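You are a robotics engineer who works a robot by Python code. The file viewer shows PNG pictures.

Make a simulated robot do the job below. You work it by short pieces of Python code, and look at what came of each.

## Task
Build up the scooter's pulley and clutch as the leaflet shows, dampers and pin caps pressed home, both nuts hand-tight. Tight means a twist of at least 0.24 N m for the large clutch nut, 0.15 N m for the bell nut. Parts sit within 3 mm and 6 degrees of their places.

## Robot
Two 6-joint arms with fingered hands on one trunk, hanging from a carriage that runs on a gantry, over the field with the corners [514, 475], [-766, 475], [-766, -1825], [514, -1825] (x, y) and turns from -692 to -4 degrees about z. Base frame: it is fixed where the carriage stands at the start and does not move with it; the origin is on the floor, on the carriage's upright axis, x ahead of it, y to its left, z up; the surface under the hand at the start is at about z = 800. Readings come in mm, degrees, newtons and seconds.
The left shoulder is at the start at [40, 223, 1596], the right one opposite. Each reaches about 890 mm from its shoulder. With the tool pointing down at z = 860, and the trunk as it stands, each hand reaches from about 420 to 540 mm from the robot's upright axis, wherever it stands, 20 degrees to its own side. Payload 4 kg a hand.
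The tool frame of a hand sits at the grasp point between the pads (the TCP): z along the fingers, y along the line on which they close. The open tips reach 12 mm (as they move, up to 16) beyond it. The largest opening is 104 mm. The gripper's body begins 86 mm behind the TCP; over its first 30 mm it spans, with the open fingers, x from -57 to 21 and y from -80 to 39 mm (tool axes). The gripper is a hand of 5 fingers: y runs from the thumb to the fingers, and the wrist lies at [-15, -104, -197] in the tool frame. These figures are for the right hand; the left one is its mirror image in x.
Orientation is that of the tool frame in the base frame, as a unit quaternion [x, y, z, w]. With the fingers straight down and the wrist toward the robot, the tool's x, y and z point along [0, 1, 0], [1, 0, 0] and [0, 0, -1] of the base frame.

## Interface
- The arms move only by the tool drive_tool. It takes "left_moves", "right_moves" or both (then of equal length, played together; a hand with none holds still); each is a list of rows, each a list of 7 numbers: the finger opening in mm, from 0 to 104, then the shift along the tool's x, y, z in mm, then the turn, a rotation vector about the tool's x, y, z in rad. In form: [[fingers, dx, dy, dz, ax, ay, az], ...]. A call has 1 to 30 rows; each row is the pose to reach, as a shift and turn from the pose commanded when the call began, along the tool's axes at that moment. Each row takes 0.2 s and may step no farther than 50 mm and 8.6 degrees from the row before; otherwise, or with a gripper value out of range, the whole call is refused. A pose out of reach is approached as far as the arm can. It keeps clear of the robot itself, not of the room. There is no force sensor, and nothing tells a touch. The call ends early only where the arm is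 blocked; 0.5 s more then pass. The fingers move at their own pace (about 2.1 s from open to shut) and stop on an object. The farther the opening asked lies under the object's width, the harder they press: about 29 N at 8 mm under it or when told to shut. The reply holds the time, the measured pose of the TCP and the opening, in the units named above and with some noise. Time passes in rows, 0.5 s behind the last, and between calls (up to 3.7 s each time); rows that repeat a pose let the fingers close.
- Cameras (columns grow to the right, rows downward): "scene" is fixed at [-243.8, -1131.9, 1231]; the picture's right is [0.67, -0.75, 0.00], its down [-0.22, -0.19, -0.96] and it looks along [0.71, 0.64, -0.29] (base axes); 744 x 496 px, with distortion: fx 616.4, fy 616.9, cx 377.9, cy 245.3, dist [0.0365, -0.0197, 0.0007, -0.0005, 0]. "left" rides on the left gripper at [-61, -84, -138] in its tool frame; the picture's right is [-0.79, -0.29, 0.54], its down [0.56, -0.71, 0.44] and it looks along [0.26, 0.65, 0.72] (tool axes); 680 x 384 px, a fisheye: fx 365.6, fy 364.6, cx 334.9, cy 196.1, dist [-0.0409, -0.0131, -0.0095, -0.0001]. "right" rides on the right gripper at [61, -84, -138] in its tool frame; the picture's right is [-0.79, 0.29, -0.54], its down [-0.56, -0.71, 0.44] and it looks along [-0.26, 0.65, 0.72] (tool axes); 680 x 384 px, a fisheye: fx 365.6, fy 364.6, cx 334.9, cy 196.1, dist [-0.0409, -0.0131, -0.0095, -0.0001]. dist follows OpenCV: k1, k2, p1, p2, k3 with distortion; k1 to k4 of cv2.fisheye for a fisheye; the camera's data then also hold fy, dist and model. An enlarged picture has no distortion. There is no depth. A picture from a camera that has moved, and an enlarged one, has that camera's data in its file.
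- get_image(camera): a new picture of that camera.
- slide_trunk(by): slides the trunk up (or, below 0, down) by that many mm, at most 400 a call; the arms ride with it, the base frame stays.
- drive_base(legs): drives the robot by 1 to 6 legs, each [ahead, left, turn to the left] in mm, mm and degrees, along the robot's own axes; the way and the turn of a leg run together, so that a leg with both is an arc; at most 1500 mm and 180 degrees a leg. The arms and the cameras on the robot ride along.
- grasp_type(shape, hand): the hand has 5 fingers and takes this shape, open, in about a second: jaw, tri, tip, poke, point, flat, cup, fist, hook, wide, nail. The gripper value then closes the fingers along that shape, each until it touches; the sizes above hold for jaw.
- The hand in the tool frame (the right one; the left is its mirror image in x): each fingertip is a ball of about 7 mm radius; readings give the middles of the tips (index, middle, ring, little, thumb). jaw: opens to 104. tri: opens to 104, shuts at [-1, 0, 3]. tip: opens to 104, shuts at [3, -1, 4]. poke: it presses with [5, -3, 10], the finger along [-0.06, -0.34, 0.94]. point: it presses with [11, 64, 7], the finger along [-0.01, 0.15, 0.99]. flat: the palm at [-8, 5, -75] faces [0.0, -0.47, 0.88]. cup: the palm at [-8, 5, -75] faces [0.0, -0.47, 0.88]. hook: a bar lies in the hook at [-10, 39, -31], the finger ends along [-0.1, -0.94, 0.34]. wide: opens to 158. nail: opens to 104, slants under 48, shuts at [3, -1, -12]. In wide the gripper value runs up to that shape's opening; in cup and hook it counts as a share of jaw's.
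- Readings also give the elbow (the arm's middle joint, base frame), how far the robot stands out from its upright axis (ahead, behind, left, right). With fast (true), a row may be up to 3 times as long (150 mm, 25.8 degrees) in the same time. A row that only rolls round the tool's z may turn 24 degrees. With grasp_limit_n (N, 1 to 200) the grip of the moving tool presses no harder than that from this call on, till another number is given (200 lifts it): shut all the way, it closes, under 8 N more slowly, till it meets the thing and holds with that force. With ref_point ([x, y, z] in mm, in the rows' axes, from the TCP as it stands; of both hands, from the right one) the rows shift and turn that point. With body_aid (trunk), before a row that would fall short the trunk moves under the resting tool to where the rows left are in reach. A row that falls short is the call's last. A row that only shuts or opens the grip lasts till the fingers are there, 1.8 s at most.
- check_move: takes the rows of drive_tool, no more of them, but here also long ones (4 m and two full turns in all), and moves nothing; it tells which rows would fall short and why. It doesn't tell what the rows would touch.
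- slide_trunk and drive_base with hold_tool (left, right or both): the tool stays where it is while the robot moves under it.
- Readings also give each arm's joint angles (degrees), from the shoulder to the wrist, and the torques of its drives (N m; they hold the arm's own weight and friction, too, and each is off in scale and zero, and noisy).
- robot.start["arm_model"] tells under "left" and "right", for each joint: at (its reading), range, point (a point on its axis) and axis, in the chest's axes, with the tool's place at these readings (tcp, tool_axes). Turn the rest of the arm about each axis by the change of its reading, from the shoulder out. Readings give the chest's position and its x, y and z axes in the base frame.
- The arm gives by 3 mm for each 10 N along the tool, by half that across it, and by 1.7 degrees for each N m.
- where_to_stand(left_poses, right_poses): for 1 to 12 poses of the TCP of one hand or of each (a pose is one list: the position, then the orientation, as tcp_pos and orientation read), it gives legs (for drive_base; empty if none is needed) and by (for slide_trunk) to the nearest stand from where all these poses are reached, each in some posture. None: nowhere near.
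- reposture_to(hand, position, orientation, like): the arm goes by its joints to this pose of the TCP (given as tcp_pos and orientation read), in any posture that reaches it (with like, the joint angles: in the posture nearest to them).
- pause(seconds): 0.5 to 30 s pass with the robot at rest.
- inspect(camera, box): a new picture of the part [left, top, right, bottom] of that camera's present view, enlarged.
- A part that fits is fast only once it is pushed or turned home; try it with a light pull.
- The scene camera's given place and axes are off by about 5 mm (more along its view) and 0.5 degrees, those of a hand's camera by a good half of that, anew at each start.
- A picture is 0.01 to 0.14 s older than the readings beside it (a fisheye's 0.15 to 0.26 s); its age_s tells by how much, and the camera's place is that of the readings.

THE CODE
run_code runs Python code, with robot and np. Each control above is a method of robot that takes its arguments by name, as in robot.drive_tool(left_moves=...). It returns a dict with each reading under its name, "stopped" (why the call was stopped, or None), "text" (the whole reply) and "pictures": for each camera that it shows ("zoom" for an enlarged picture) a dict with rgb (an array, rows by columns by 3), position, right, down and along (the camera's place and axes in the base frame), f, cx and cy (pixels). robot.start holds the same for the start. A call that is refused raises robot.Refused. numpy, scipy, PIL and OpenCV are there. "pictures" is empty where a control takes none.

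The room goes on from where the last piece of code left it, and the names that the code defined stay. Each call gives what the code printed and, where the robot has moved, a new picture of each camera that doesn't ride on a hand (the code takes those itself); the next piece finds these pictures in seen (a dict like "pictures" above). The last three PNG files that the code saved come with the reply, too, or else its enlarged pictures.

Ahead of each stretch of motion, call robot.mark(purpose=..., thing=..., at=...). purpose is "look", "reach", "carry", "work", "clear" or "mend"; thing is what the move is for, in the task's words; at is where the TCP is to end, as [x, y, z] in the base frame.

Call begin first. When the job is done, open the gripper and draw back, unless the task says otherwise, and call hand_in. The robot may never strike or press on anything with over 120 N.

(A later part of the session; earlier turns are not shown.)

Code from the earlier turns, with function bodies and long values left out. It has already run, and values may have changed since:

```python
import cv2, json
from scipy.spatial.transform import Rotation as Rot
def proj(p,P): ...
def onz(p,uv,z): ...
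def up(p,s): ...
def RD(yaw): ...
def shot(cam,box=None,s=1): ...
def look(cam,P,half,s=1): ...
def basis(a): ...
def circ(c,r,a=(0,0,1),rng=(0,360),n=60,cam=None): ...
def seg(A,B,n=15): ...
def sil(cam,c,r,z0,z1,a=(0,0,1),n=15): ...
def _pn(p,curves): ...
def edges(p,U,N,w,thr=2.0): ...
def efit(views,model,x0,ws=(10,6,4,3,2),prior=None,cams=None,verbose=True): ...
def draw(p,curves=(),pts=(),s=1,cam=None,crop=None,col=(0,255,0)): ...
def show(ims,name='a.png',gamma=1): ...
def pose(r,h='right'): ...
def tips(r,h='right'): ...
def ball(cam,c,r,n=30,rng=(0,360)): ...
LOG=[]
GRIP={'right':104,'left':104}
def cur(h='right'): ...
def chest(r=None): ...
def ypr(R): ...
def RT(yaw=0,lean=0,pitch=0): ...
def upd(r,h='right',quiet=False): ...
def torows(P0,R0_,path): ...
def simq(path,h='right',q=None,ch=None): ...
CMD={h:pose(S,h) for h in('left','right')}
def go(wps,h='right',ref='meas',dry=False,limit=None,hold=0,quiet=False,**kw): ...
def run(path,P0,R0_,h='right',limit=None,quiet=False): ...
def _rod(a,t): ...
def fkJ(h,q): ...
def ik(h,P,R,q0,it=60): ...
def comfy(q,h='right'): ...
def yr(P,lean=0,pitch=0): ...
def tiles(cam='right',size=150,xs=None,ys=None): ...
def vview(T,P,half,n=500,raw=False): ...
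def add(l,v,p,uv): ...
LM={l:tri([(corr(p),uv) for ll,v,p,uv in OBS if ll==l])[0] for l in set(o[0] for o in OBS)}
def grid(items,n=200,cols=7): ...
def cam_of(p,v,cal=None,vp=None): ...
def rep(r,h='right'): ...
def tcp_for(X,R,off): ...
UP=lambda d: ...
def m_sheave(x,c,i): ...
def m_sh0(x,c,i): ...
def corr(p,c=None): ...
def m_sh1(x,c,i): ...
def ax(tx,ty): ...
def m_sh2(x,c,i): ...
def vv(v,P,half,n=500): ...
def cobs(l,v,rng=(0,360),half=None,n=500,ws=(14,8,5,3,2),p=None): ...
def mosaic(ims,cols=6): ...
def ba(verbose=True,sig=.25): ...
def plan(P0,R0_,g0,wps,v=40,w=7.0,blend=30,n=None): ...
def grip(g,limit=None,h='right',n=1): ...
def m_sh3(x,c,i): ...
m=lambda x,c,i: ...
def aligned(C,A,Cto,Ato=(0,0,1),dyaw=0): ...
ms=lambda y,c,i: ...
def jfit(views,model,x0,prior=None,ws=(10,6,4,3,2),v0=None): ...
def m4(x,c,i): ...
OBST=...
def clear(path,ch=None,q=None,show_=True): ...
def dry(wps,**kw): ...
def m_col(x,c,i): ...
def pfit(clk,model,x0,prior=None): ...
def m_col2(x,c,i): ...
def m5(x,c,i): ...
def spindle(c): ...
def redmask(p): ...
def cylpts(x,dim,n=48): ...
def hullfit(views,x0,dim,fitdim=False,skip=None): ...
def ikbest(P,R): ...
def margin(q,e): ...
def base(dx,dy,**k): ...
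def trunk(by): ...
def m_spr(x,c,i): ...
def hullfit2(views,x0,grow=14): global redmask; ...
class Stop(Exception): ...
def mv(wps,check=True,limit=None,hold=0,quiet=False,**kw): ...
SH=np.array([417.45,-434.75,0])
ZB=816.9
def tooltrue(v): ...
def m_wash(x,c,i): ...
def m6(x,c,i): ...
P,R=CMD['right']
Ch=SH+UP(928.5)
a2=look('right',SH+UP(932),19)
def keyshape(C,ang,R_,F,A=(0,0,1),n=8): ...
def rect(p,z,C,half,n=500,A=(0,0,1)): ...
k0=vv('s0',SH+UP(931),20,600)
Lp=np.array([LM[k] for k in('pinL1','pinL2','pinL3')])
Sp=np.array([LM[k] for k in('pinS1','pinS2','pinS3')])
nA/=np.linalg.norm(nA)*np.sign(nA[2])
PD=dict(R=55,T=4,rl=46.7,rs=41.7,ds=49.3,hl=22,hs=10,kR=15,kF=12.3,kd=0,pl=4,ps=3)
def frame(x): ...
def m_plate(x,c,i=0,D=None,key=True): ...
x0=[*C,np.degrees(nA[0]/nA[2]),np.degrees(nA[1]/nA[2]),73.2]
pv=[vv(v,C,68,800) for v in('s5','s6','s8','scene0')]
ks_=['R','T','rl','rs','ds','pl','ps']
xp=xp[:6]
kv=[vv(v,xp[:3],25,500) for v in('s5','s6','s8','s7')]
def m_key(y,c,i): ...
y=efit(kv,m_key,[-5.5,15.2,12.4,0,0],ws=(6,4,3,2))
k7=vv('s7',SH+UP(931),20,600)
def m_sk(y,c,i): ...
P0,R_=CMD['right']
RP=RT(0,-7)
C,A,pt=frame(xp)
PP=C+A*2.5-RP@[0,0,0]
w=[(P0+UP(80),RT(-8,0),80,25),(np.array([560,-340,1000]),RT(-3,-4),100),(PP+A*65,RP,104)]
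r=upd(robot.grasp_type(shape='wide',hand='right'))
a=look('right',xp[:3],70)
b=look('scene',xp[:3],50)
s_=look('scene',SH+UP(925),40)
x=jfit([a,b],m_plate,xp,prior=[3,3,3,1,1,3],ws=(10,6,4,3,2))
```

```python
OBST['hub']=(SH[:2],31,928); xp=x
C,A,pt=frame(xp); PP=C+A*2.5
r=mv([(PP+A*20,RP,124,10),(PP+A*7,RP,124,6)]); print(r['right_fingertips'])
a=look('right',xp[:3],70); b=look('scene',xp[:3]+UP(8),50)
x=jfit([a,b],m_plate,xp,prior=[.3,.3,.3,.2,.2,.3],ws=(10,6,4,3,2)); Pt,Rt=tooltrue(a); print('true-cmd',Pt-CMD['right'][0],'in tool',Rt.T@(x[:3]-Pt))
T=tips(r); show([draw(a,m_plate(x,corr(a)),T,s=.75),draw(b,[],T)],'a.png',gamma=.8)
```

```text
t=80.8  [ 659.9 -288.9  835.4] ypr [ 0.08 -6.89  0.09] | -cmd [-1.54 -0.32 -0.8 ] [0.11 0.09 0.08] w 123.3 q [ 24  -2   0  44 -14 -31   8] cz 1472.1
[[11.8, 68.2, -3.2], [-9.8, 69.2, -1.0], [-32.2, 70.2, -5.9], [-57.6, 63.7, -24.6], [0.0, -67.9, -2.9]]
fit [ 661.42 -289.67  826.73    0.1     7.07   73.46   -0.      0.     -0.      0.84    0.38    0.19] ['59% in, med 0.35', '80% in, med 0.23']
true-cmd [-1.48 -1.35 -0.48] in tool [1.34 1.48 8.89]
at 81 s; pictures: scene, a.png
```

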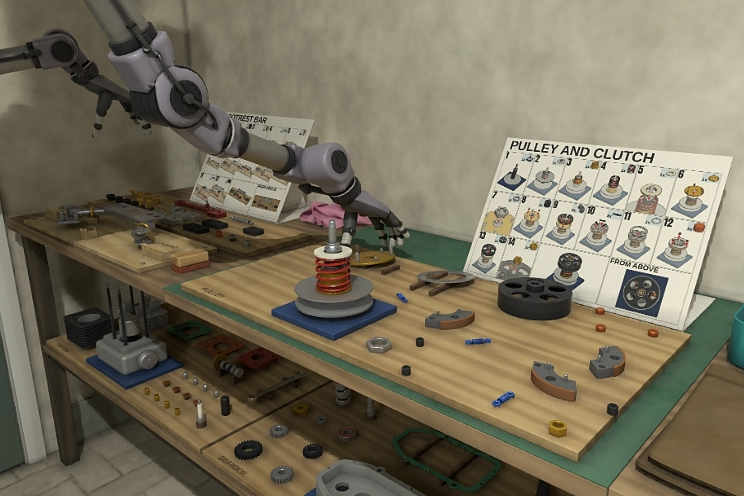

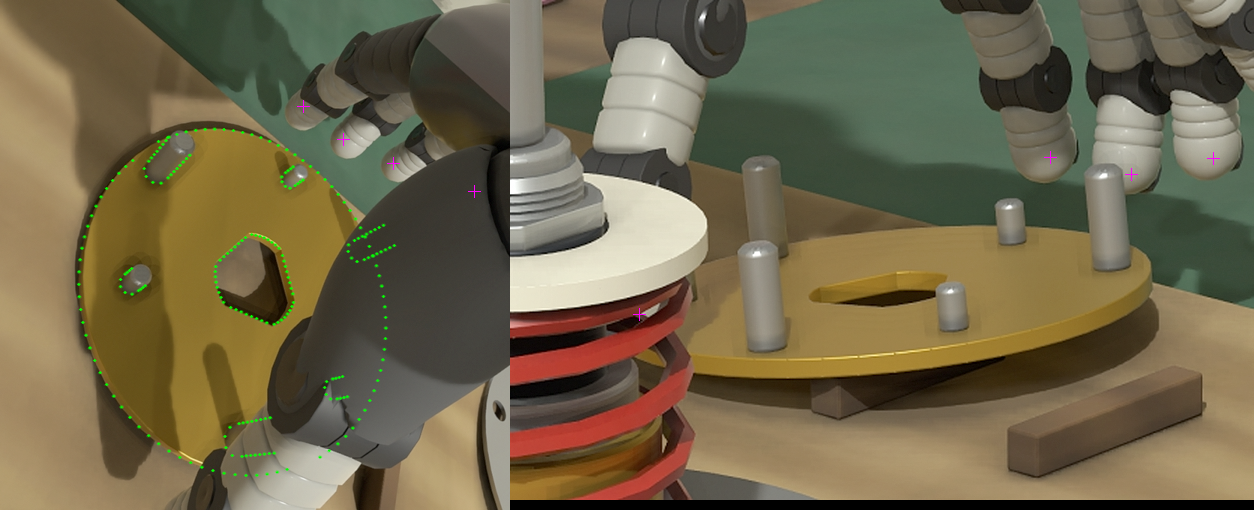

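```python
P,R=CMD['right']; r=mv([(P+R@[1.0,1.4,7.7],R,120,4)]); r=grip(94); print(r['right_fingertips'])
a=look('right',xp[:3],70); b=look('scene',xp[:3]+UP(8),50)
x=jfit([a,b],m_plate,xp,prior=[3,3,3,3,3,3],ws=(10,6,4,3,2)); Pt,Rt=tooltrue(a); print('true-cmd',Pt-CMD['right'][0],'in tool',Rt.T@(x[:3]-Pt))
T=tips(r); show([draw(a,m_plate(x,corr(a)),T,s=.75),draw(b,[],T)],'a.png',gamma=.8)
```

```text
t=81.8  [ 662.8 -287.4  828.5] ypr [ 0.08 -6.89  0.09] | -cmd [-0.04  1.13  0.07] [0.11 0.09 0.08] w 121.4 q [ 25  -2   0  39 -16 -28   9] cz 1472.1
t=83.3  [ 667.2 -286.2  834.9] ypr [-0.02 -6.81  0.32] | -cmd [4.36 2.33 6.47] [ 0.19  0.32 -0.02] w 92.2 q [ 26  -2   0  40 -15 -30   8] cz 1471.4
   tips [[10.2, 45.2, 6.3], [-10.3, 47.3, 4.5]] [-0.5, -40.5, 5.6]
[[10.2, 45.2, 6.3], [-10.3, 47.3, 4.5], [-30.6, 54.5, 0.3], [-54.0, 49.9, -15.2], [-0.5, -40.5, 5.6]]
fit [ 662.6  -289.03  826.3     0.02    7.11   73.67   -0.      0.     -0.      0.78    0.03    0.5 ] ['67% in, med 0.32', '73% in, med 0.27']
true-cmd [4.91 1.45 6.7 ] in tool [-0.87 -5.1   9.04]
at 83 s; pictures: scene, a.png
```

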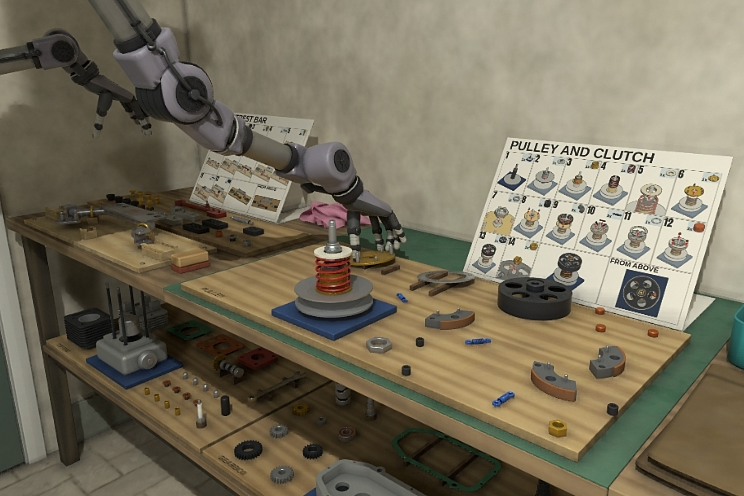

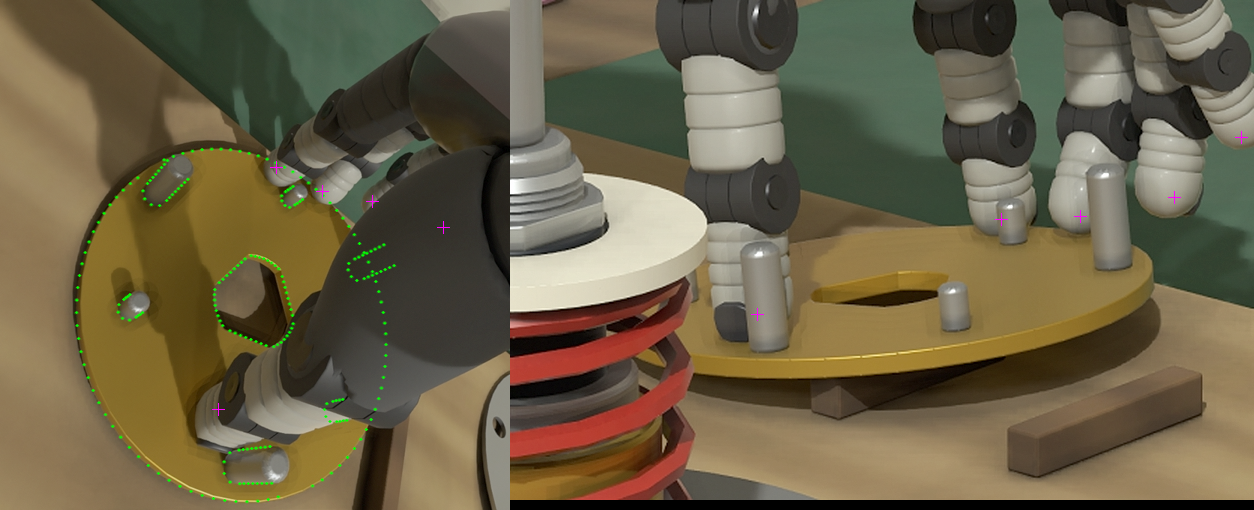

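```python
robot.mark(purpose='mend',thing='drive plate',at=[662,-289,824])
P,R=CMD['right']
r=mv([(P+R@[0,0,-11],R,94,5)],quiet=True); r=grip(122)
b=look('scene',xp[:3]+UP(8),50); a=look('right',xp[:3],70)
x=jfit([a,b],m_plate,xp,prior=[3,3,3,3,3,3],ws=(10,6,4,3,2)); xp=x; Pt,Rt=tooltrue(a); o=Rt.T@(x[:3]-Pt); print('true-cmd',Pt-CMD['right'][0],'in tool',o)
P,R=CMD['right']; r=mv([(P+R@(o-[0,0,-2.5]),R,122,5)])
b=look('scene',xp[:3]+UP(8),50); a=look('right',xp[:3],70)
x=jfit([a,b],m_plate,xp,prior=[3,3,3,3,3,3],ws=(10,6,4,3,2)); Pt,Rt=tooltrue(a); o=Rt.T@(x[:3]-Pt); print('true-cmd',Pt-CMD['right'][0],'in tool',o)
T=tips(r); show([draw(a,[],T,s=.75),draw(b,[],T)],'a.png',gamma=.8)
```

```text
t=90.2  [ 662.1 -286.4  838.7] ypr [ 0.08 -6.98  0.  ] | -cmd [-0.74  0.79 -0.65] [0.02 0.   0.08] w 117.4 q [ 24  -2   0  44 -15 -32   8] cz 1470.4
   tips [[12.2, 64.5, 1.0], [-9.1, 68.0, -0.3]] [-0.2, -68.3, -3.8]
fit [ 661.82 -289.56  826.63    0.1     7.08   73.59   -0.      0.     -0.      0.89   -0.03    1.32] ['64% in, med 0.34', '79% in, med 0.23']
true-cmd [ 0.43 -0.37 -0.9 ] in tool [-0.54 -1.45 11.97]
t=91.7  [ 660.9 -289.1  825.3] ypr [ 0.08 -6.98  0.  ] | -cmd [-0.48  0.39  0.25] [0.02 0.   0.08] w 117.4 q [ 25  -2   0  38 -16 -28   9] cz 1470.4
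fit [ 662.51 -289.04  826.48    0.12    7.04   73.58   -0.      0.     -0.      0.66    0.37    0.61] ['60% in, med 0.34', '79% in, med 0.28']
true-cmd [-0.2  -0.64  0.16] in tool [ 0.92  1.33 -1.39]
at 92 s; pictures: scene, a.png
```

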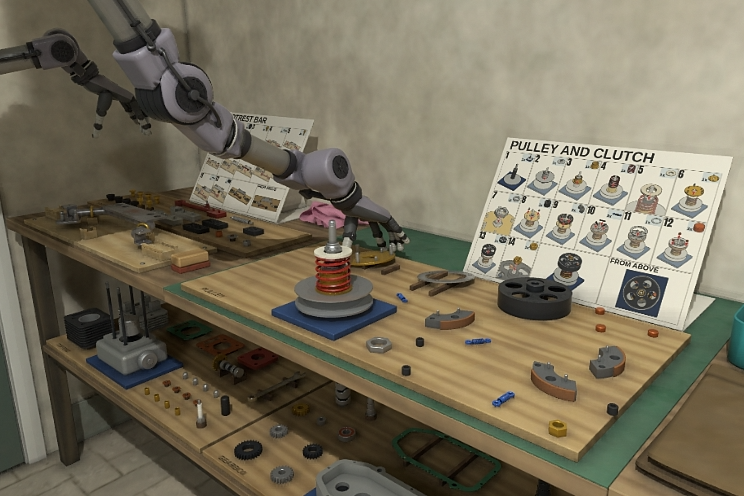

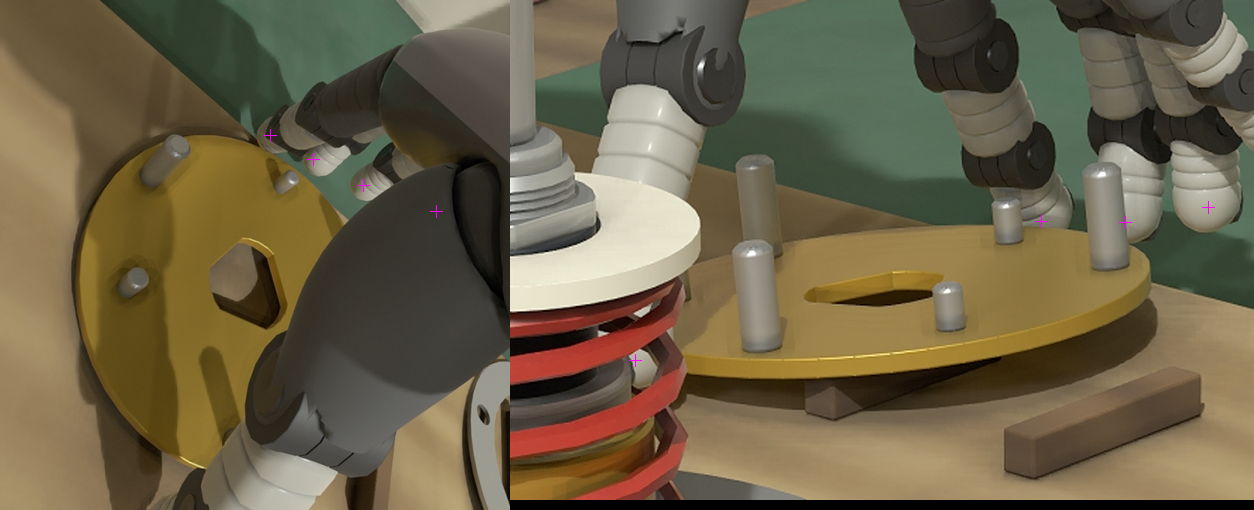

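```python
print(r['right_fingertips']); print([ (l['clock'],l['right_grip_width'],l['right_fingertips'][0]) for l in LOG[-4:]])
b=look('scene',T[0]+UP(25),45); a=look('right',T[0]+UP(10),35); show([draw(a,[],T,s=.75),draw(b,[],T)],'a.png',gamma=.8)
```

```text
[[12.0, 65.2, 0.5], [-9.1, 68.0, -0.3], [-32.4, 67.7, -5.6], [-56.4, 61.7, -23.0], [-0.2, -68.3, -3.8]]
[(83.3, 92.2, [10.2, 45.2, 6.3]), (84.7, 96.0, [10.1, 49.0, 6.3]), (90.2, 117.4, [12.2, 64.5, 1.0]), (91.7, 117.4, [12.0, 65.2, 0.5])]
at 92 s; pictures: a.png
```

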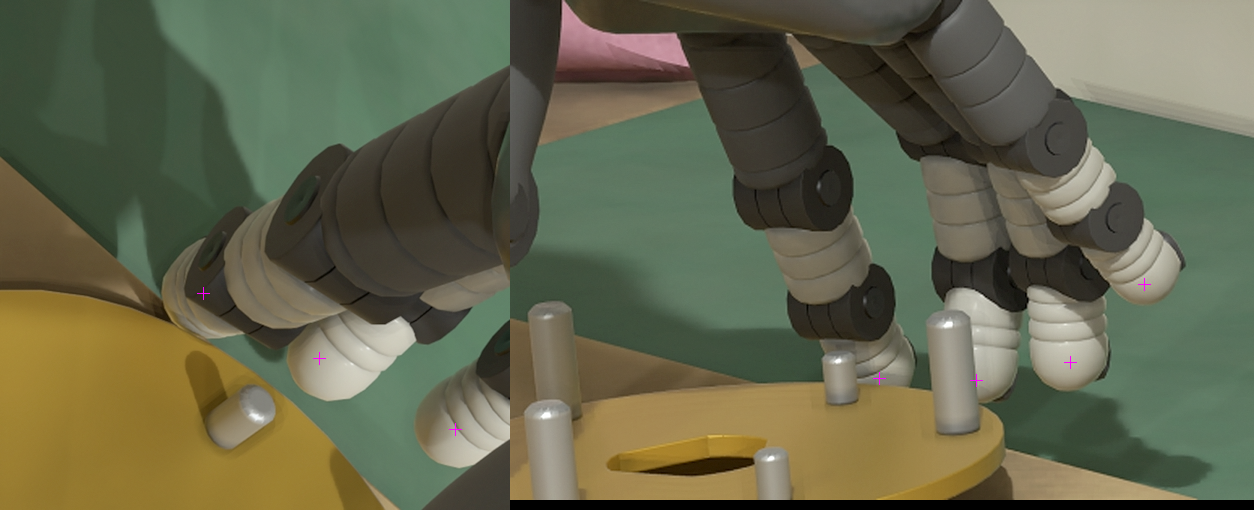

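```python
P,R=CMD['right']; r=mv([(P+R@[.5,.5,1.6],R,116)]); r=grip(96,limit=18); print(r['right_fingertips'])
a=look('right',xp[:3],70); b=look('scene',xp[:3]+UP(8),50)
x=jfit([a,b],m_plate,xp,prior=[3,3,3,3,3,3],ws=(10,6,4,3,2)); Pt,Rt=tooltrue(a); print('true-cmd',Pt-CMD['right'][0],'in tool',Rt.T@(x[:3]-Pt))
T=tips(r); show([draw(a,[],T,s=.75),draw(b,[],T)],'a.png',gamma=.8)
```

```text
t=92.4  [ 661.5 -288.2  824.2] ypr [ 0.08 -6.98  0.  ] | -cmd [-0.38  0.99  0.8 ] [0.02 0.   0.08] w 114.8 q [ 26  -2   0  37 -16 -27  10] cz 1470.4
t=93.7  [ 661.7 -287.3  825.6] ypr [ 0.09 -6.89 -0.08] | -cmd [-0.18  1.89  2.2 ] [ 0.11 -0.08  0.09] w 103.7 q [ 26  -2   0  38 -16 -27  10] cz 1470.4
   tips [[11.5, 57.9, 2.9], [-9.3, 58.4, 3.4]] [-0.3, -59.8, 2.6]
[[11.5, 57.9, 2.9], [-9.3, 58.4, 3.4], [-30.1, 51.8, 1.5], [-54.5, 49.4, -14.3], [-0.3, -59.8, 2.6]]
fit [ 662.1  -289.38  826.54    0.82    7.15   73.62    0.      0.     -0.      1.53   -0.46    0.39] ['57% in, med 0.34', '72% in, med 0.29']
true-cmd [0.97 0.81 3.24] in tool [-0.98 -0.75  0.21]
at 94 s; pictures: scene, a.png
```

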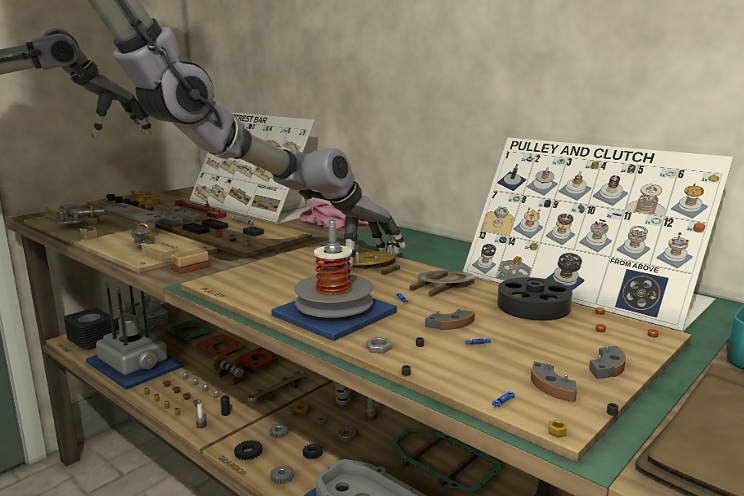

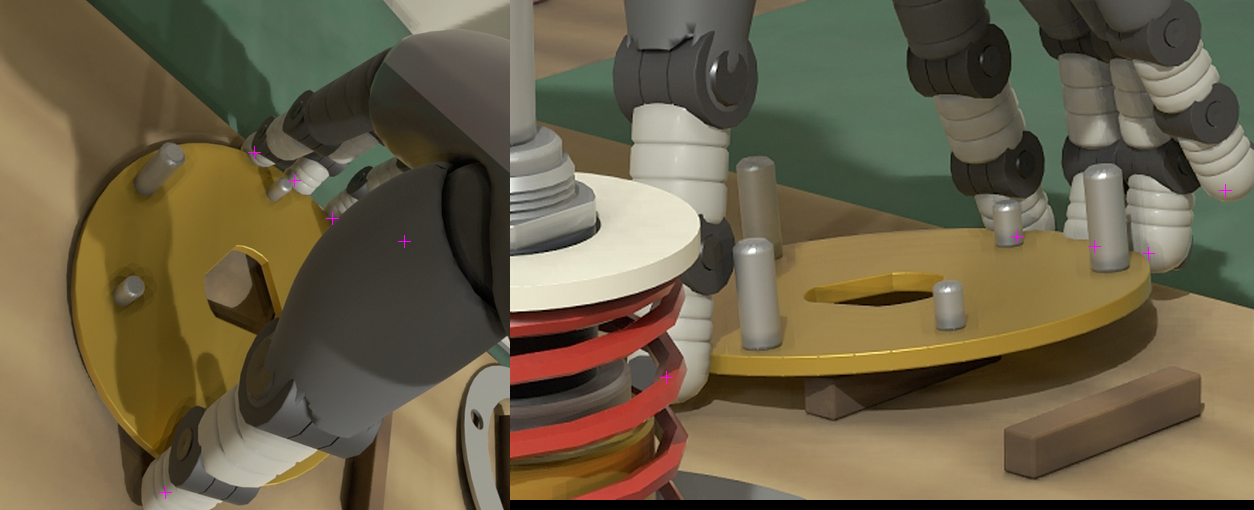

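```python
robot.mark(purpose='carry',thing='drive plate',at=[417,-435,932])
P,R=CMD['right']; r=mv([(P+UP(28),R,None,6)]); print(r['right_fingertips'])
x0=np.r_[x[:3]+UP(25),x[3:]]
a=look('right',x0[:3],70); b=look('scene',x0[:3]+UP(4),50)
x=jfit([a,b],m_plate,x0,prior=[3,3,5,5,5,3],ws=(16,10,6,4,3,2)); Pt,Rt=tooltrue(a); print('true-cmd',Pt-CMD['right'][0],'in tool',Rt.T@(x[:3]-Pt))
T=tips(r); show([draw(a,m_plate(x,corr(a)),T,s=.75),draw(b,m_plate(x,corr(b)),T)],'a.png',gamma=.8)
```

```text
t=95.2  [ 660.9 -289.6  852.1] ypr [-0.   -7.05  0.08] | -cmd [-0.98 -0.41  0.7 ] [-0.05  0.08 -0.  ] w 93.7 q [ 22  -2   0  49 -13 -35   6] cz 1470.4
[[10.7, 53.7, 4.1], [-10.1, 54.5, 4.1], [-30.8, 54.5, 0.9], [-54.8, 51.1, -16.9], [0.0, -56.6, 1.9]]
fit [ 661.66 -289.01  850.96    0.75    9.22   76.52   -0.     -0.      0.     -0.49    0.26    0.03] ['14% in, med 0.73', '15% in, med 0.74']
true-cmd [-1.33 -0.2   0.22] in tool [0.45 1.11 0.62]
at 95 s; pictures: scene, a.png
```

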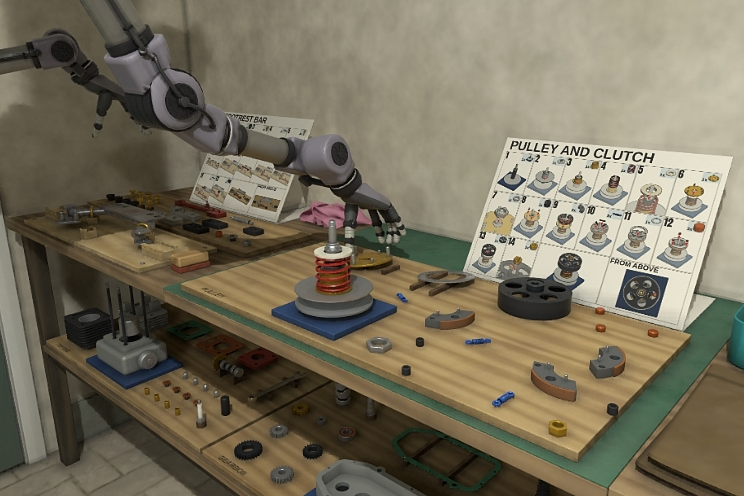

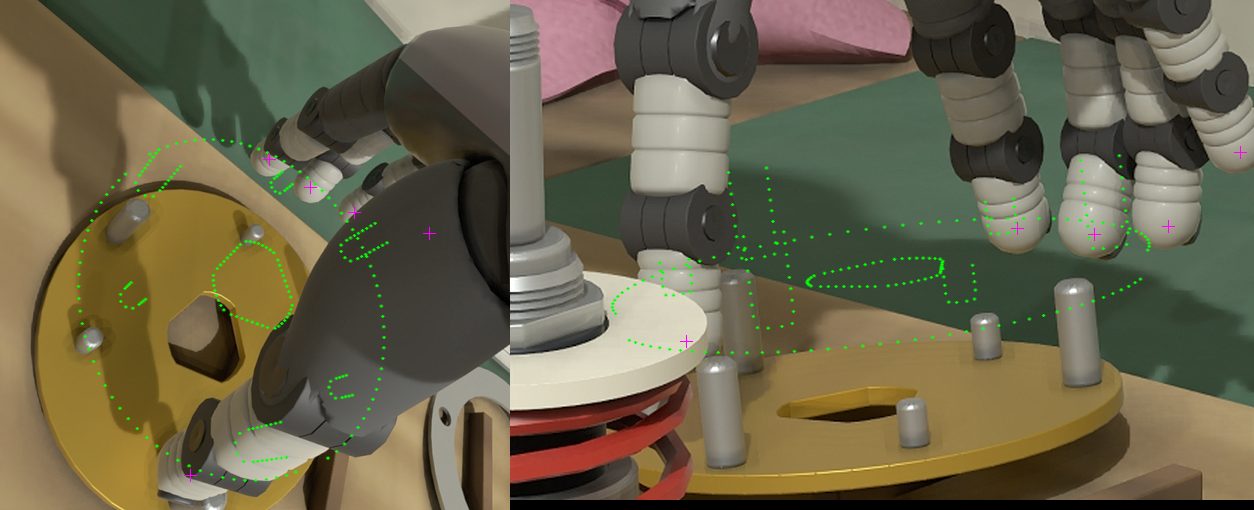

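```python
a=look('right',xp[:3],72); b=look('scene',xp[:3]+UP(5),52)
best=None
for d in ([0,0],[-3,2],[-5,0],[-2,4]):
    x=efit([a,b],m_plate,xp+[d[0],d[1],0,0,0,0],prior=[5,5,2,2,2,5],ws=(14,8,5,3,2))
    sc=np.mean([edges(v,*_pn(corr(v),m_plate(x,corr(v))),1)[1].mean() for v in(a,b)])
    if best is None or sc>best[0]: best=(sc,x)
xp=jfit([a,b],m_plate,best[1],prior=[3,3,2,2,2,3],ws=(5,3,2))
show([draw(a,m_plate(xp,corr(a)),s=.6),draw(b,m_plate(xp,corr(b)),s=.8)],'a.png',gamma=.8)
def plate_grasp(xp):
    C,A,pt=frame(xp); Tb=pt(51+4.5,0,11.5); Fb=pt(55+4.5,180,-8.0)   # read points of thumb and fingers
    yv=(Fb-Tb)/np.linalg.norm(Fb-Tb); zv=-A-yv*(-A@yv); zv/=np.linalg.norm(zv); R=np.c_[np.cross(yv,zv),yv,zv]
    return (Tb+Fb)/2-R@[0,0,2.8],R,Tb,Fb
PG,RG,Tb,Fb=plate_grasp(xp); print(PG,ypr(RG),Tb,Fb)
for bx,by in((170,0),(200,0),(230,0),(200,30),(200,-13)):
    print(bx,by,[ (lambda q,e:(q.round(),round(e)))(*ik('right',P_-[bx,by,1470],RG,[10,10,0,80,-20,-50,140])) for P_ in(PG,PG+UP(120))])
```

```text
fit [ 661.02 -290.26  827.05   -0.41    8.82   72.75] ['12% in, med 0.92', '26% in, med 0.80']
fit [ 657.3  -287.54  825.39    1.83    7.97   74.96] ['14% in, med 1.22', '39% in, med 0.65']
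fit [ 655.94 -289.89  824.62    0.52    6.75   75.83] ['25% in, med 0.75', '37% in, med 0.77']
fit [ 659.47 -285.28  825.41    0.44    8.45   74.59] ['11% in, med 1.10', '36% in, med 0.63']
fit [ 655.85 -289.69  824.49    0.5     6.64   75.88   -0.     -0.     -0.     -0.25   -0.02   -0.16] ['23% in, med 0.78', '39% in, med 0.89']
[ 655.29 -291.55  829.25] [-104.02    1.13    3.09] [ 669.49 -234.91  829.6 ] [ 641.27 -347.91  823.31]
170 0 [(array([ 25.,  -7.,   0.,  37., -40., -77., 123.]), 0), (array([ 19.,  -9.,   0.,  69., -42., -97., 106.]), 0)]
200 0 [(array([ 18.,  -8.,   0.,  48., -41., -80., 120.]), 0), (array([ 14., -10.,   0.,  76., -43., -98., 105.]), 0)]
230 0 [(array([ 12.,  -8.,   0.,  56., -41., -81., 118.]), 0), (array([  8., -11.,   0.,  83., -44., -99., 103.]), 0)]
200 30 [(array([ 18.,  -5.,   0.,  48., -38., -79., 118.]), 0), (array([ 14.,  -6.,   0.,  77., -39., -98., 103.]), 0)]
200 -13 [(array([ 18.,  -9.,   0.,  47., -42., -80., 121.]), 0), (array([ 14., -12.,   0.,  76., -44., -98., 105.]), 0)]
at 95 s; pictures: a.png
```

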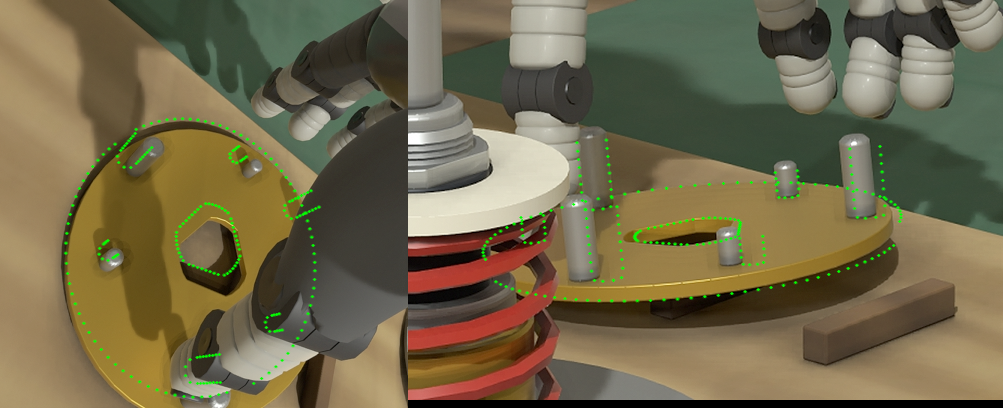

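```python
def m_pins(x,c,i):
    C,A,pt=frame(x); return [pt(PD['rl'],120*k,21)[None] for k in range(3)]+[pt(PD['rs'],120*k+PD['ds'],8.8)[None] for k in range(3)]
a.pop('vp',None)
x=pfit([(0,a,k,np.array(u)/.6) for k,u in((0,(150,148)),(5,(255,166)),(3,(115,256)))]+[(1,b,k,np.array(u)/.8) for k,u in((0,(182,131)),(1,(169,198)),(2,(448,138)),(5,(377,163)),(4,(321,229)))],m_pins,xp)
xp=jfit([a,b],m_plate,x,ws=(6,4,3,2))
show([draw(a,m_plate(xp,corr(a)),s=.6),draw(b,m_plate(xp,corr(b)),s=.8)],'a.png',gamma=.8)
PG,RG,Tb,Fb=plate_grasp(xp); print(PG,ypr(RG),Tb,Fb)
```

```text
pfit [ 649.49 -292.62  826.42    0.06    7.55   71.64] rms 1.4
fit [ 648.52 -292.87  826.87    0.07    7.42   71.46   -0.     -0.     -0.     -1.14    1.34    1.79] ['60% in, med 0.34', '79% in, med 0.27']
[ 647.74 -294.61  831.65] [-108.3     2.28    2.6 ] [ 666.18 -239.21  831.5 ] [ 629.6  -349.84  826.21]
at 95 s; pictures: a.png
```

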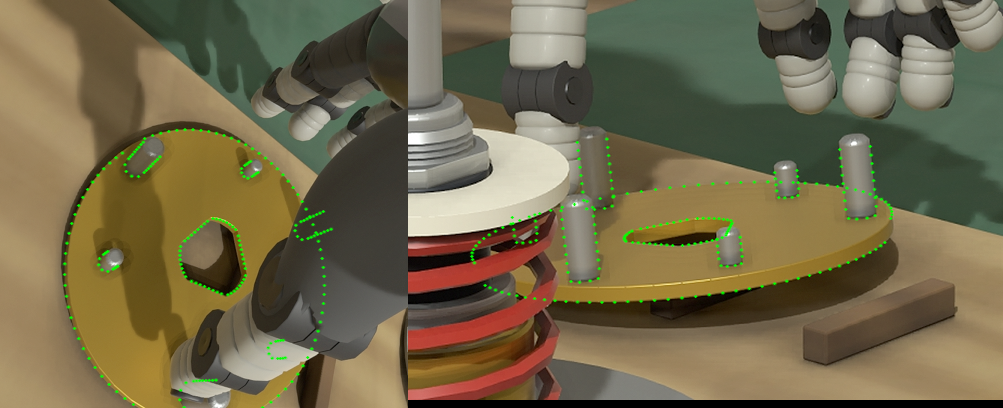

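```python
def plate_grasp(xp):
    C,A,pt=frame(xp); Tb=pt(51+4.5,0,10.5); Fb=pt(55+4.5,180,-9.5)
    yv=(Fb-Tb)/np.linalg.norm(Fb-Tb); zv=-A-yv*(-A@yv); zv/=np.linalg.norm(zv); R=np.c_[np.cross(yv,zv),yv,zv]
    return (Tb+Fb)/2-R@[0,0,2.8],R,Tb,Fb
PG,RG,Tb,Fb=plate_grasp(xp); print(PG,ypr(RG))
robot.mark(purpose='mend',thing='drive plate',at=list(PG))
P,R=CMD['right']; w=[(P+[-10,0,45],RT(-8,-5),104,20),(PG+[-115,-45,115],RG,124)]
dry(w); r=mv(w,limit=200); r=base(115,45)
r=mv([(PG+UP(38),RG,126,22)],hold=1); print(r['right_fingertips'])
a=look('right',xp[:3],72); b=look('scene',xp[:3]+UP(12),52)
VS=np.r_[[np.radians(.12)]*3,[1.3]*3]
x=jfit([a,b],m_plate,xp,prior=[1,1,.5,.3,.3,1],ws=(12,8,6,4,3,2)); Pt,Rt=tooltrue(a); print('true-cmd',Pt-CMD['right'][0],np.degrees(Rot.from_matrix(Rt@CMD['right'][1].T).as_rotvec()))
T=tips(r); show([draw(a,m_plate(x,corr(a)),T,s=.75),draw(b,m_plate(x,corr(b)),T)],'a.png',gamma=.8)
```

```text
[ 647.74 -294.78  830.41] [-108.29    2.28    2.84]
19 rows; ik err 0.0 q [ 13.  -7.  53. -43. -98.   8.] [ 21.  -2.  74. -14. -38. 109.] step 9.0 {'table': (33, 'tip')}
every row is in reach
t=99.4  [ 531.8 -340.3  944.6] ypr [-108.24    2.45    2.83] | -cmd [-0.94 -0.52 -0.81] [-0.06 -0.16  0.04] w 124.0 q [ 15  -6   0  73 -39 -98 109] cz 1470.4
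base [ 70.5 -13.1  -0.3] -> [178.4  28.9  -0.1]
t=100.9  [ 645.9 -296.1  945.5] ypr [-108.13    2.34    2.81] | -cmd [0. 0. 0.] [-0.02 -0.02  0.08] w 124.0 q [ 15  -6   0  74 -39 -98 108] cz 1472.8
t=102.4  [ 646.8 -294.4  867.3] ypr [-108.02    2.34    2.81] | -cmd [-0.94  0.38 -1.11] [-0.05 -0.05  0.27] w 127.7 q [ 18  -5   0  56 -38 -86 118] cz 1472.8
[[11.5, 68.3, -4.6], [-9.6, 70.5, -2.9], [-31.9, 69.6, -5.9], [-56.0, 62.7, -23.4], [-0.5, -71.1, -4.7]]
fit [ 648.76 -292.57  826.93    0.08    7.38   71.47    0.      0.     -0.      1.2     0.58   -0.92] ['68% in, med 0.40', '76% in, med 0.31']
true-cmd [-1.92  1.27  0.03] [-0.06  0.01  0.26]
at 102 s; pictures: scene, a.png
```

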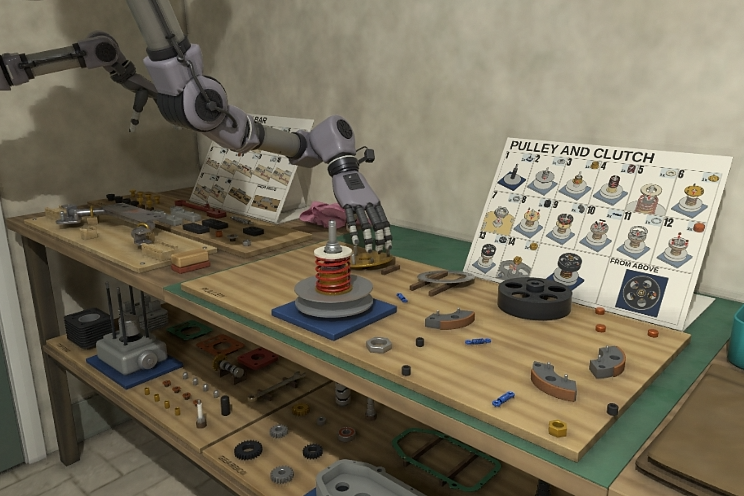

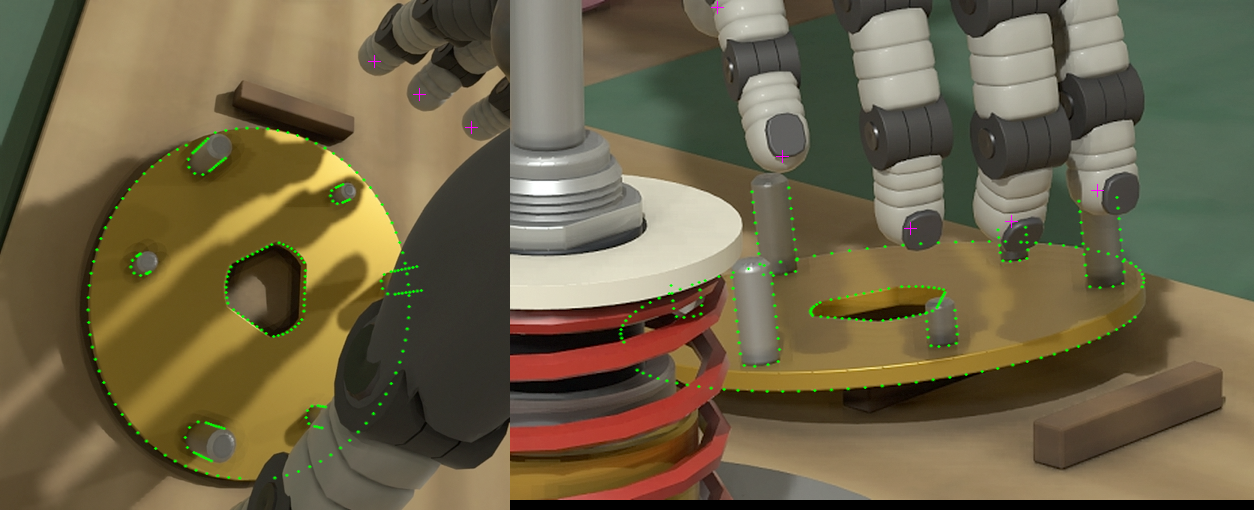

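```python
print([onz(corr(b),u,824.9) for u in((524,423),(550,429),(687,364))])
xp=x; PG,RG,Tb,Fb=plate_grasp(xp); e=Pt-CMD['right'][0]; Pc=PG-e*.8+RG@[0,-1.0,0]
r=mv([(Pc+UP(22),RG,116,10),(Pc,RG,116,7)]); print(r['right_fingertips'])
a=look('right',xp[:3],72); b=look('scene',xp[:3]+UP(5),52)
x=jfit([a,b],m_plate,xp,prior=[1,1,.5,.3,.3,1],ws=(12,8,6,4,3,2)); Pt,Rt=tooltrue(a); print('true-goal',Pt-PG,'pin in tool',Rt.T@(frame(x)[2](47,0,10.5)-Pt))
T=tips(r); show([draw(a,[],T,s=.75),draw(b,[],T)],'a.png',gamma=.8)
```

```text
[array([ 617.48, -362.75,  824.9 ]), array([ 618.17, -369.01,  824.9 ]), array([ 666.57, -363.69,  824.9 ])]
t=104.3  [ 651.2 -294.1  830.4] ypr [-108.02    2.34    2.81] | -cmd [ 1.37  0.45 -0.09] [-0.09 -0.06  0.26] w 117.3 q [ 21  -5   0  44 -38 -79 124] cz 1472.8
[[12.0, 64.3, -0.6], [-9.3, 64.9, 1.6], [-31.3, 64.9, -2.7], [-55.5, 61.4, -21.8], [-0.2, -67.3, -2.5]]
fit [ 649.17 -292.24  826.75    0.05    7.41   71.49   -0.      0.     -0.      1.08    0.9     1.73] ['57% in, med 0.36', '46% in, med 0.41']
true-goal [ 1.23  0.26 -1.18] pin in tool [ -0.57 -49.84   0.26]
at 104 s; pictures: scene, a.png
```

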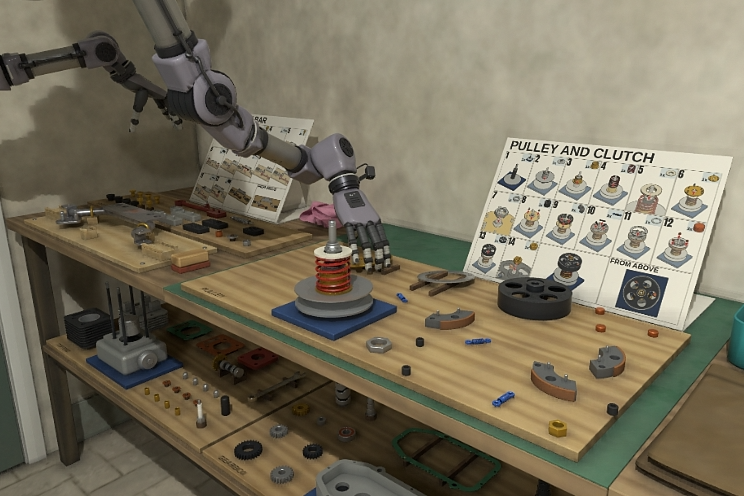

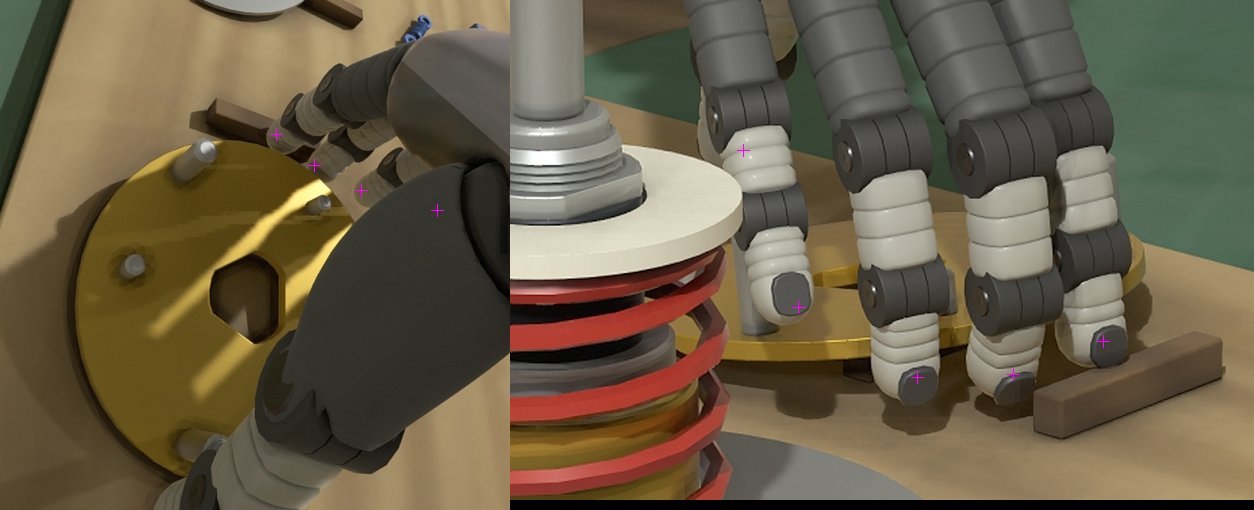

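```python
r=grip(88,limit=25); print(r['right_fingertips'])
a=look('right',xp[:3],72); b=look('scene',xp[:3]+UP(5),52)
x=jfit([a,b],m_plate,xp,prior=[3,3,3,3,3,3],ws=(12,8,6,4,3,2)); Pt,Rt=tooltrue(a); print('pin in tool',Rt.T@(frame(x)[2](47,0,10.5)-Pt))
if r['right_grip_width']>93:
    robot.mark(purpose='carry',thing='drive plate',at=[417,-435,932])
    P,R=CMD['right']; r=mv([(P+UP(28),R,None,6)]); print(r['right_fingertips'])
    x0=np.r_[x[:3]+UP(27),x[3:]]
    a=look('right',x0[:3],72); b=look('scene',x0[:3]+UP(4),52)
    x=jfit([a,b],m_plate,x0,prior=[3,3,5,5,5,3],ws=(16,10,6,4,3,2)); Pt,Rt=tooltrue(a); print('pin in tool',Rt.T@(frame(x)[2](47,0,10.5)-Pt))
T=tips(r); show([draw(a,m_plate(x,corr(a)),T,s=.75),draw(b,[],T)],'a.png',gamma=.8)
```

```text
t=105.4  [ 652.1 -293.2  833.3] ypr [-108.12    2.53    3.07] | -cmd [2.27 1.35 2.81] [ 0.1  -0.32  0.15] w 100.4 q [ 21  -5   0  44 -38 -79 123] cz 1472.6
   tips [[11.0, 57.4, 3.6], [-9.2, 59.2, 4.2]] [0.2, -58.3, 1.9]
[[11.0, 57.4, 3.6], [-9.2, 59.2, 4.2], [-31.3, 53.1, -0.1], [-53.7, 50.8, -15.8], [0.2, -58.3, 1.9]]
fit [ 650.79 -291.56  826.41    1.05    7.76   71.74    0.      0.      0.      0.03    0.15    0.98] ['55% in, med 0.46', '42% in, med 0.54']
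pin in tool [ -1.61 -49.48   4.55]
t=107.1  [ 649.7 -295.1  858.2] ypr [-108.14    2.22    2.79] | -cmd [-0.13 -0.55 -0.29] [-0.07  0.05  0.15] w 86.2 q [ 19  -5   0  52 -38 -84 119] cz 1472.5
[[10.1, 50.0, 4.1], [-10.0, 51.2, 4.5], [-29.9, 50.2, 0.3], [-54.1, 49.4, -14.9], [-0.7, -52.3, 3.3]]
fit [ 650.86 -291.98  853.09    3.28    7.31   71.72   -0.      0.     -0.      0.26    0.71    0.31] ['20% in, med 0.73', '26% in, med 0.85']
pin in tool [  1.09 -50.94   3.31]
at 107 s; pictures: scene, a.png
```

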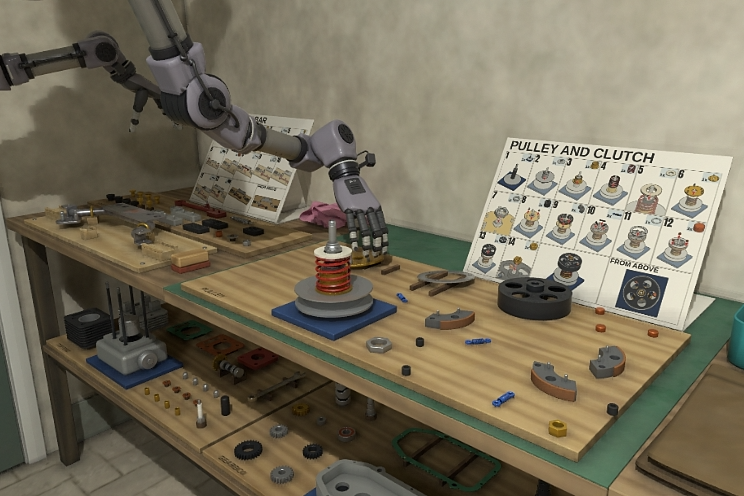

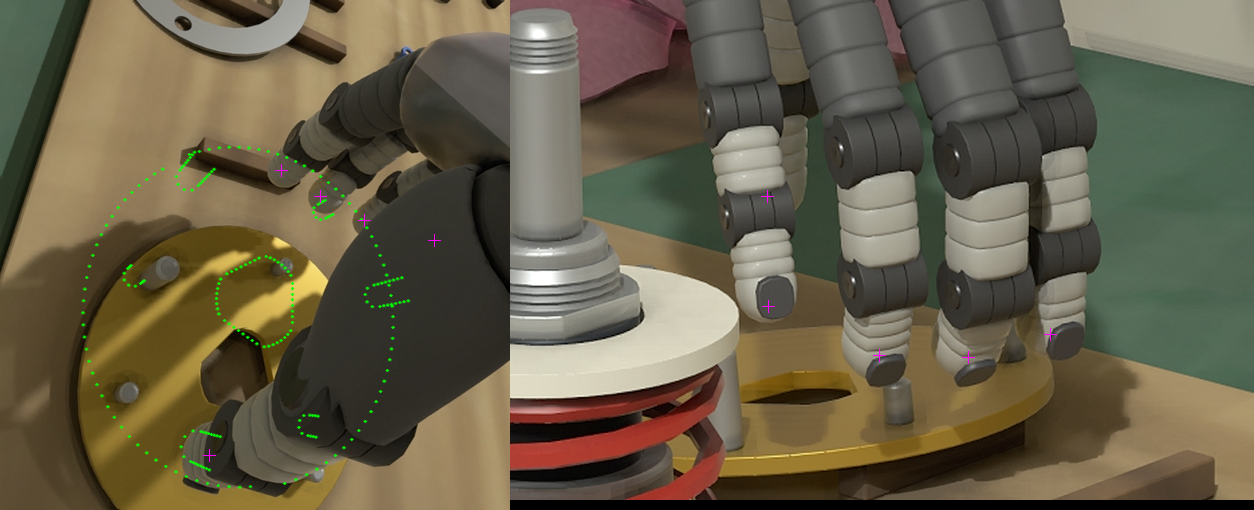

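```python
print(r['text'][-700:])
C0=np.array([650,-270,826.])
a=look('right',C0,80); b=look('scene',C0+[0,-25,0],62)
show([up(a,.9),b],'a.png',gamma=.8)
```

```text
7, -295.1, 858.2]
right_orientation: [0.987, -0.158, 0.023, -0.021]
right_grip_width: 86.2
right_shape: wide
right_fingertips: [[10.1, 50.0, 4.1], [-10.0, 51.2, 4.5], [-29.9, 50.2, 0.3], [-54.1, 49.4, -14.9], [-0.7, -52.3, 3.3]]
right_joint angles: [18.6, -5.0, 0.0, 52.5, -37.6, -84.1, 119.3]
right_joint torques: [15.06, -0.24, -0.16, 6.36, -1.47, -0.32, -0.11]
right_elbow: [361.2, -162.7, 1156.9]
right joints allow a turn about the tool's z of: [50.0, -230.0]
trunk travel left (down, up): [-645.0, 155.0]
robot x, y, heading: [178.8, 29.1, -0.1]
stands out: [566.0, 94.0, 509.0, 395.0]
chest position: [184.6, 29.7, 1472.5]
chest axes: [[1.0, -0.0015, 0.0], [0.0015, 1.0, 0.0], [0.0, 0.0, 1.0]]
at 107 s; pictures: a.png
```

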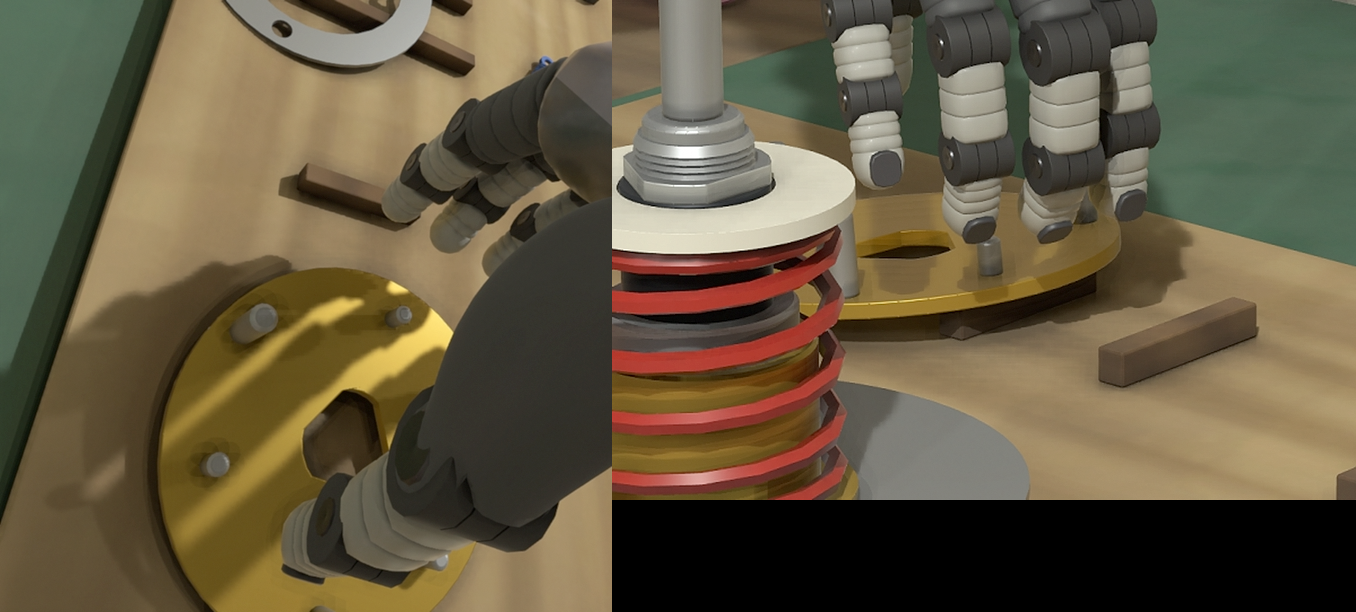

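```python
x=pfit([(0,a,k,np.array(u)/.9) for k,u in((2,(263,318)),(5,(219,465)),(4,(404,314)))]+[(1,b,4,(990-612,243))],m_pins,[650,-270,825,0,5,72],prior=[30,30,2,.5,2,20])
xp=jfit([a,b],m_plate,x,ws=(8,6,4,3,2))
show([draw(a,m_plate(xp,corr(a)),s=.6),draw(b,m_plate(xp,corr(b)),s=.8)],'a.png',gamma=.8)
cb=corr(b); print([onz(cb,(u-612,v),ZB) for u,v in((941,334),(960,340),(1096,291),(1099,381),(1121,388),(1257,335))])
for l in LOG[-12:]: print(l['clock'],l['right_tcp_pos'],l['right_grip_width'],l['right_joint torques'])
```

```text
pfit [ 642.97 -274.22  824.73    0.12    5.29   86.57] rms 0.7
fit [ 643.08 -273.95  825.36    0.08    5.92   86.1    -0.      0.      0.      0.08    0.42    0.76] ['54% in, med 0.35', '56% in, med 0.27']
[array([ 617.41, -311.36,  816.9 ]), array([ 617.2, -317.9,  816.9]), array([ 666.86, -318.14,  816.9 ]), array([ 617.21, -363.07,  816.9 ]), array([ 616.95, -370.27,  816.9 ]), array([ 667.52, -370.03,  816.9 ])]
84.7 [662.1, -286.4, 838.8] 96.0 [16.23, 0.43, 0.17, 7.34, -1.03, 0.7, -0.04]
90.2 [662.1, -286.4, 838.7] 117.4 [16.77, 0.45, -0.24, 7.49, -1.01, 0.69, -0.14]
91.7 [660.9, -289.1, 825.3] 117.4 [16.3, 0.86, -0.01, 6.98, -0.93, 0.71, -0.09]
92.4 [661.5, -288.2, 824.2] 114.8 [16.21, 0.46, -0.16, 6.76, -0.97, 0.63, -0.07]
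93.7 [661.7, -287.3, 825.6] 103.7 [14.8, 1.74, -0.06, 5.37, -0.97, 0.3, -0.11]
95.2 [660.9, -289.6, 852.1] 93.7 [16.36, 0.53, -0.14, 7.39, -0.92, 0.62, -0.13]
99.4 [531.8, -340.3, 944.6] 124.0 [14.75, -0.6, -0.1, 6.83, -1.63, -0.18, -0.19]
100.9 [645.9, -296.1, 945.5] 124.0 [13.95, -0.31, -0.25, 6.89, -1.57, -0.15, -0.1]
102.4 [646.8, -294.4, 867.3] 127.7 [13.89, 0.48, -0.38, 7.07, -1.47, -0.3, -0.12]
104.3 [651.2, -294.1, 830.4] 117.3 [13.91, 0.27, -0.15, 6.44, -1.38, -0.46, -0.17]
105.4 [652.1, -293.2, 833.3] 100.4 [11.38, 1.29, -0.39, 4.82, -1.13, -0.61, -0.26]
107.1 [649.7, -295.1, 858.2] 86.2 [15.06, -0.24, -0.16, 6.36, -1.47, -0.32, -0.11]
at 107 s; pictures: a.png
```

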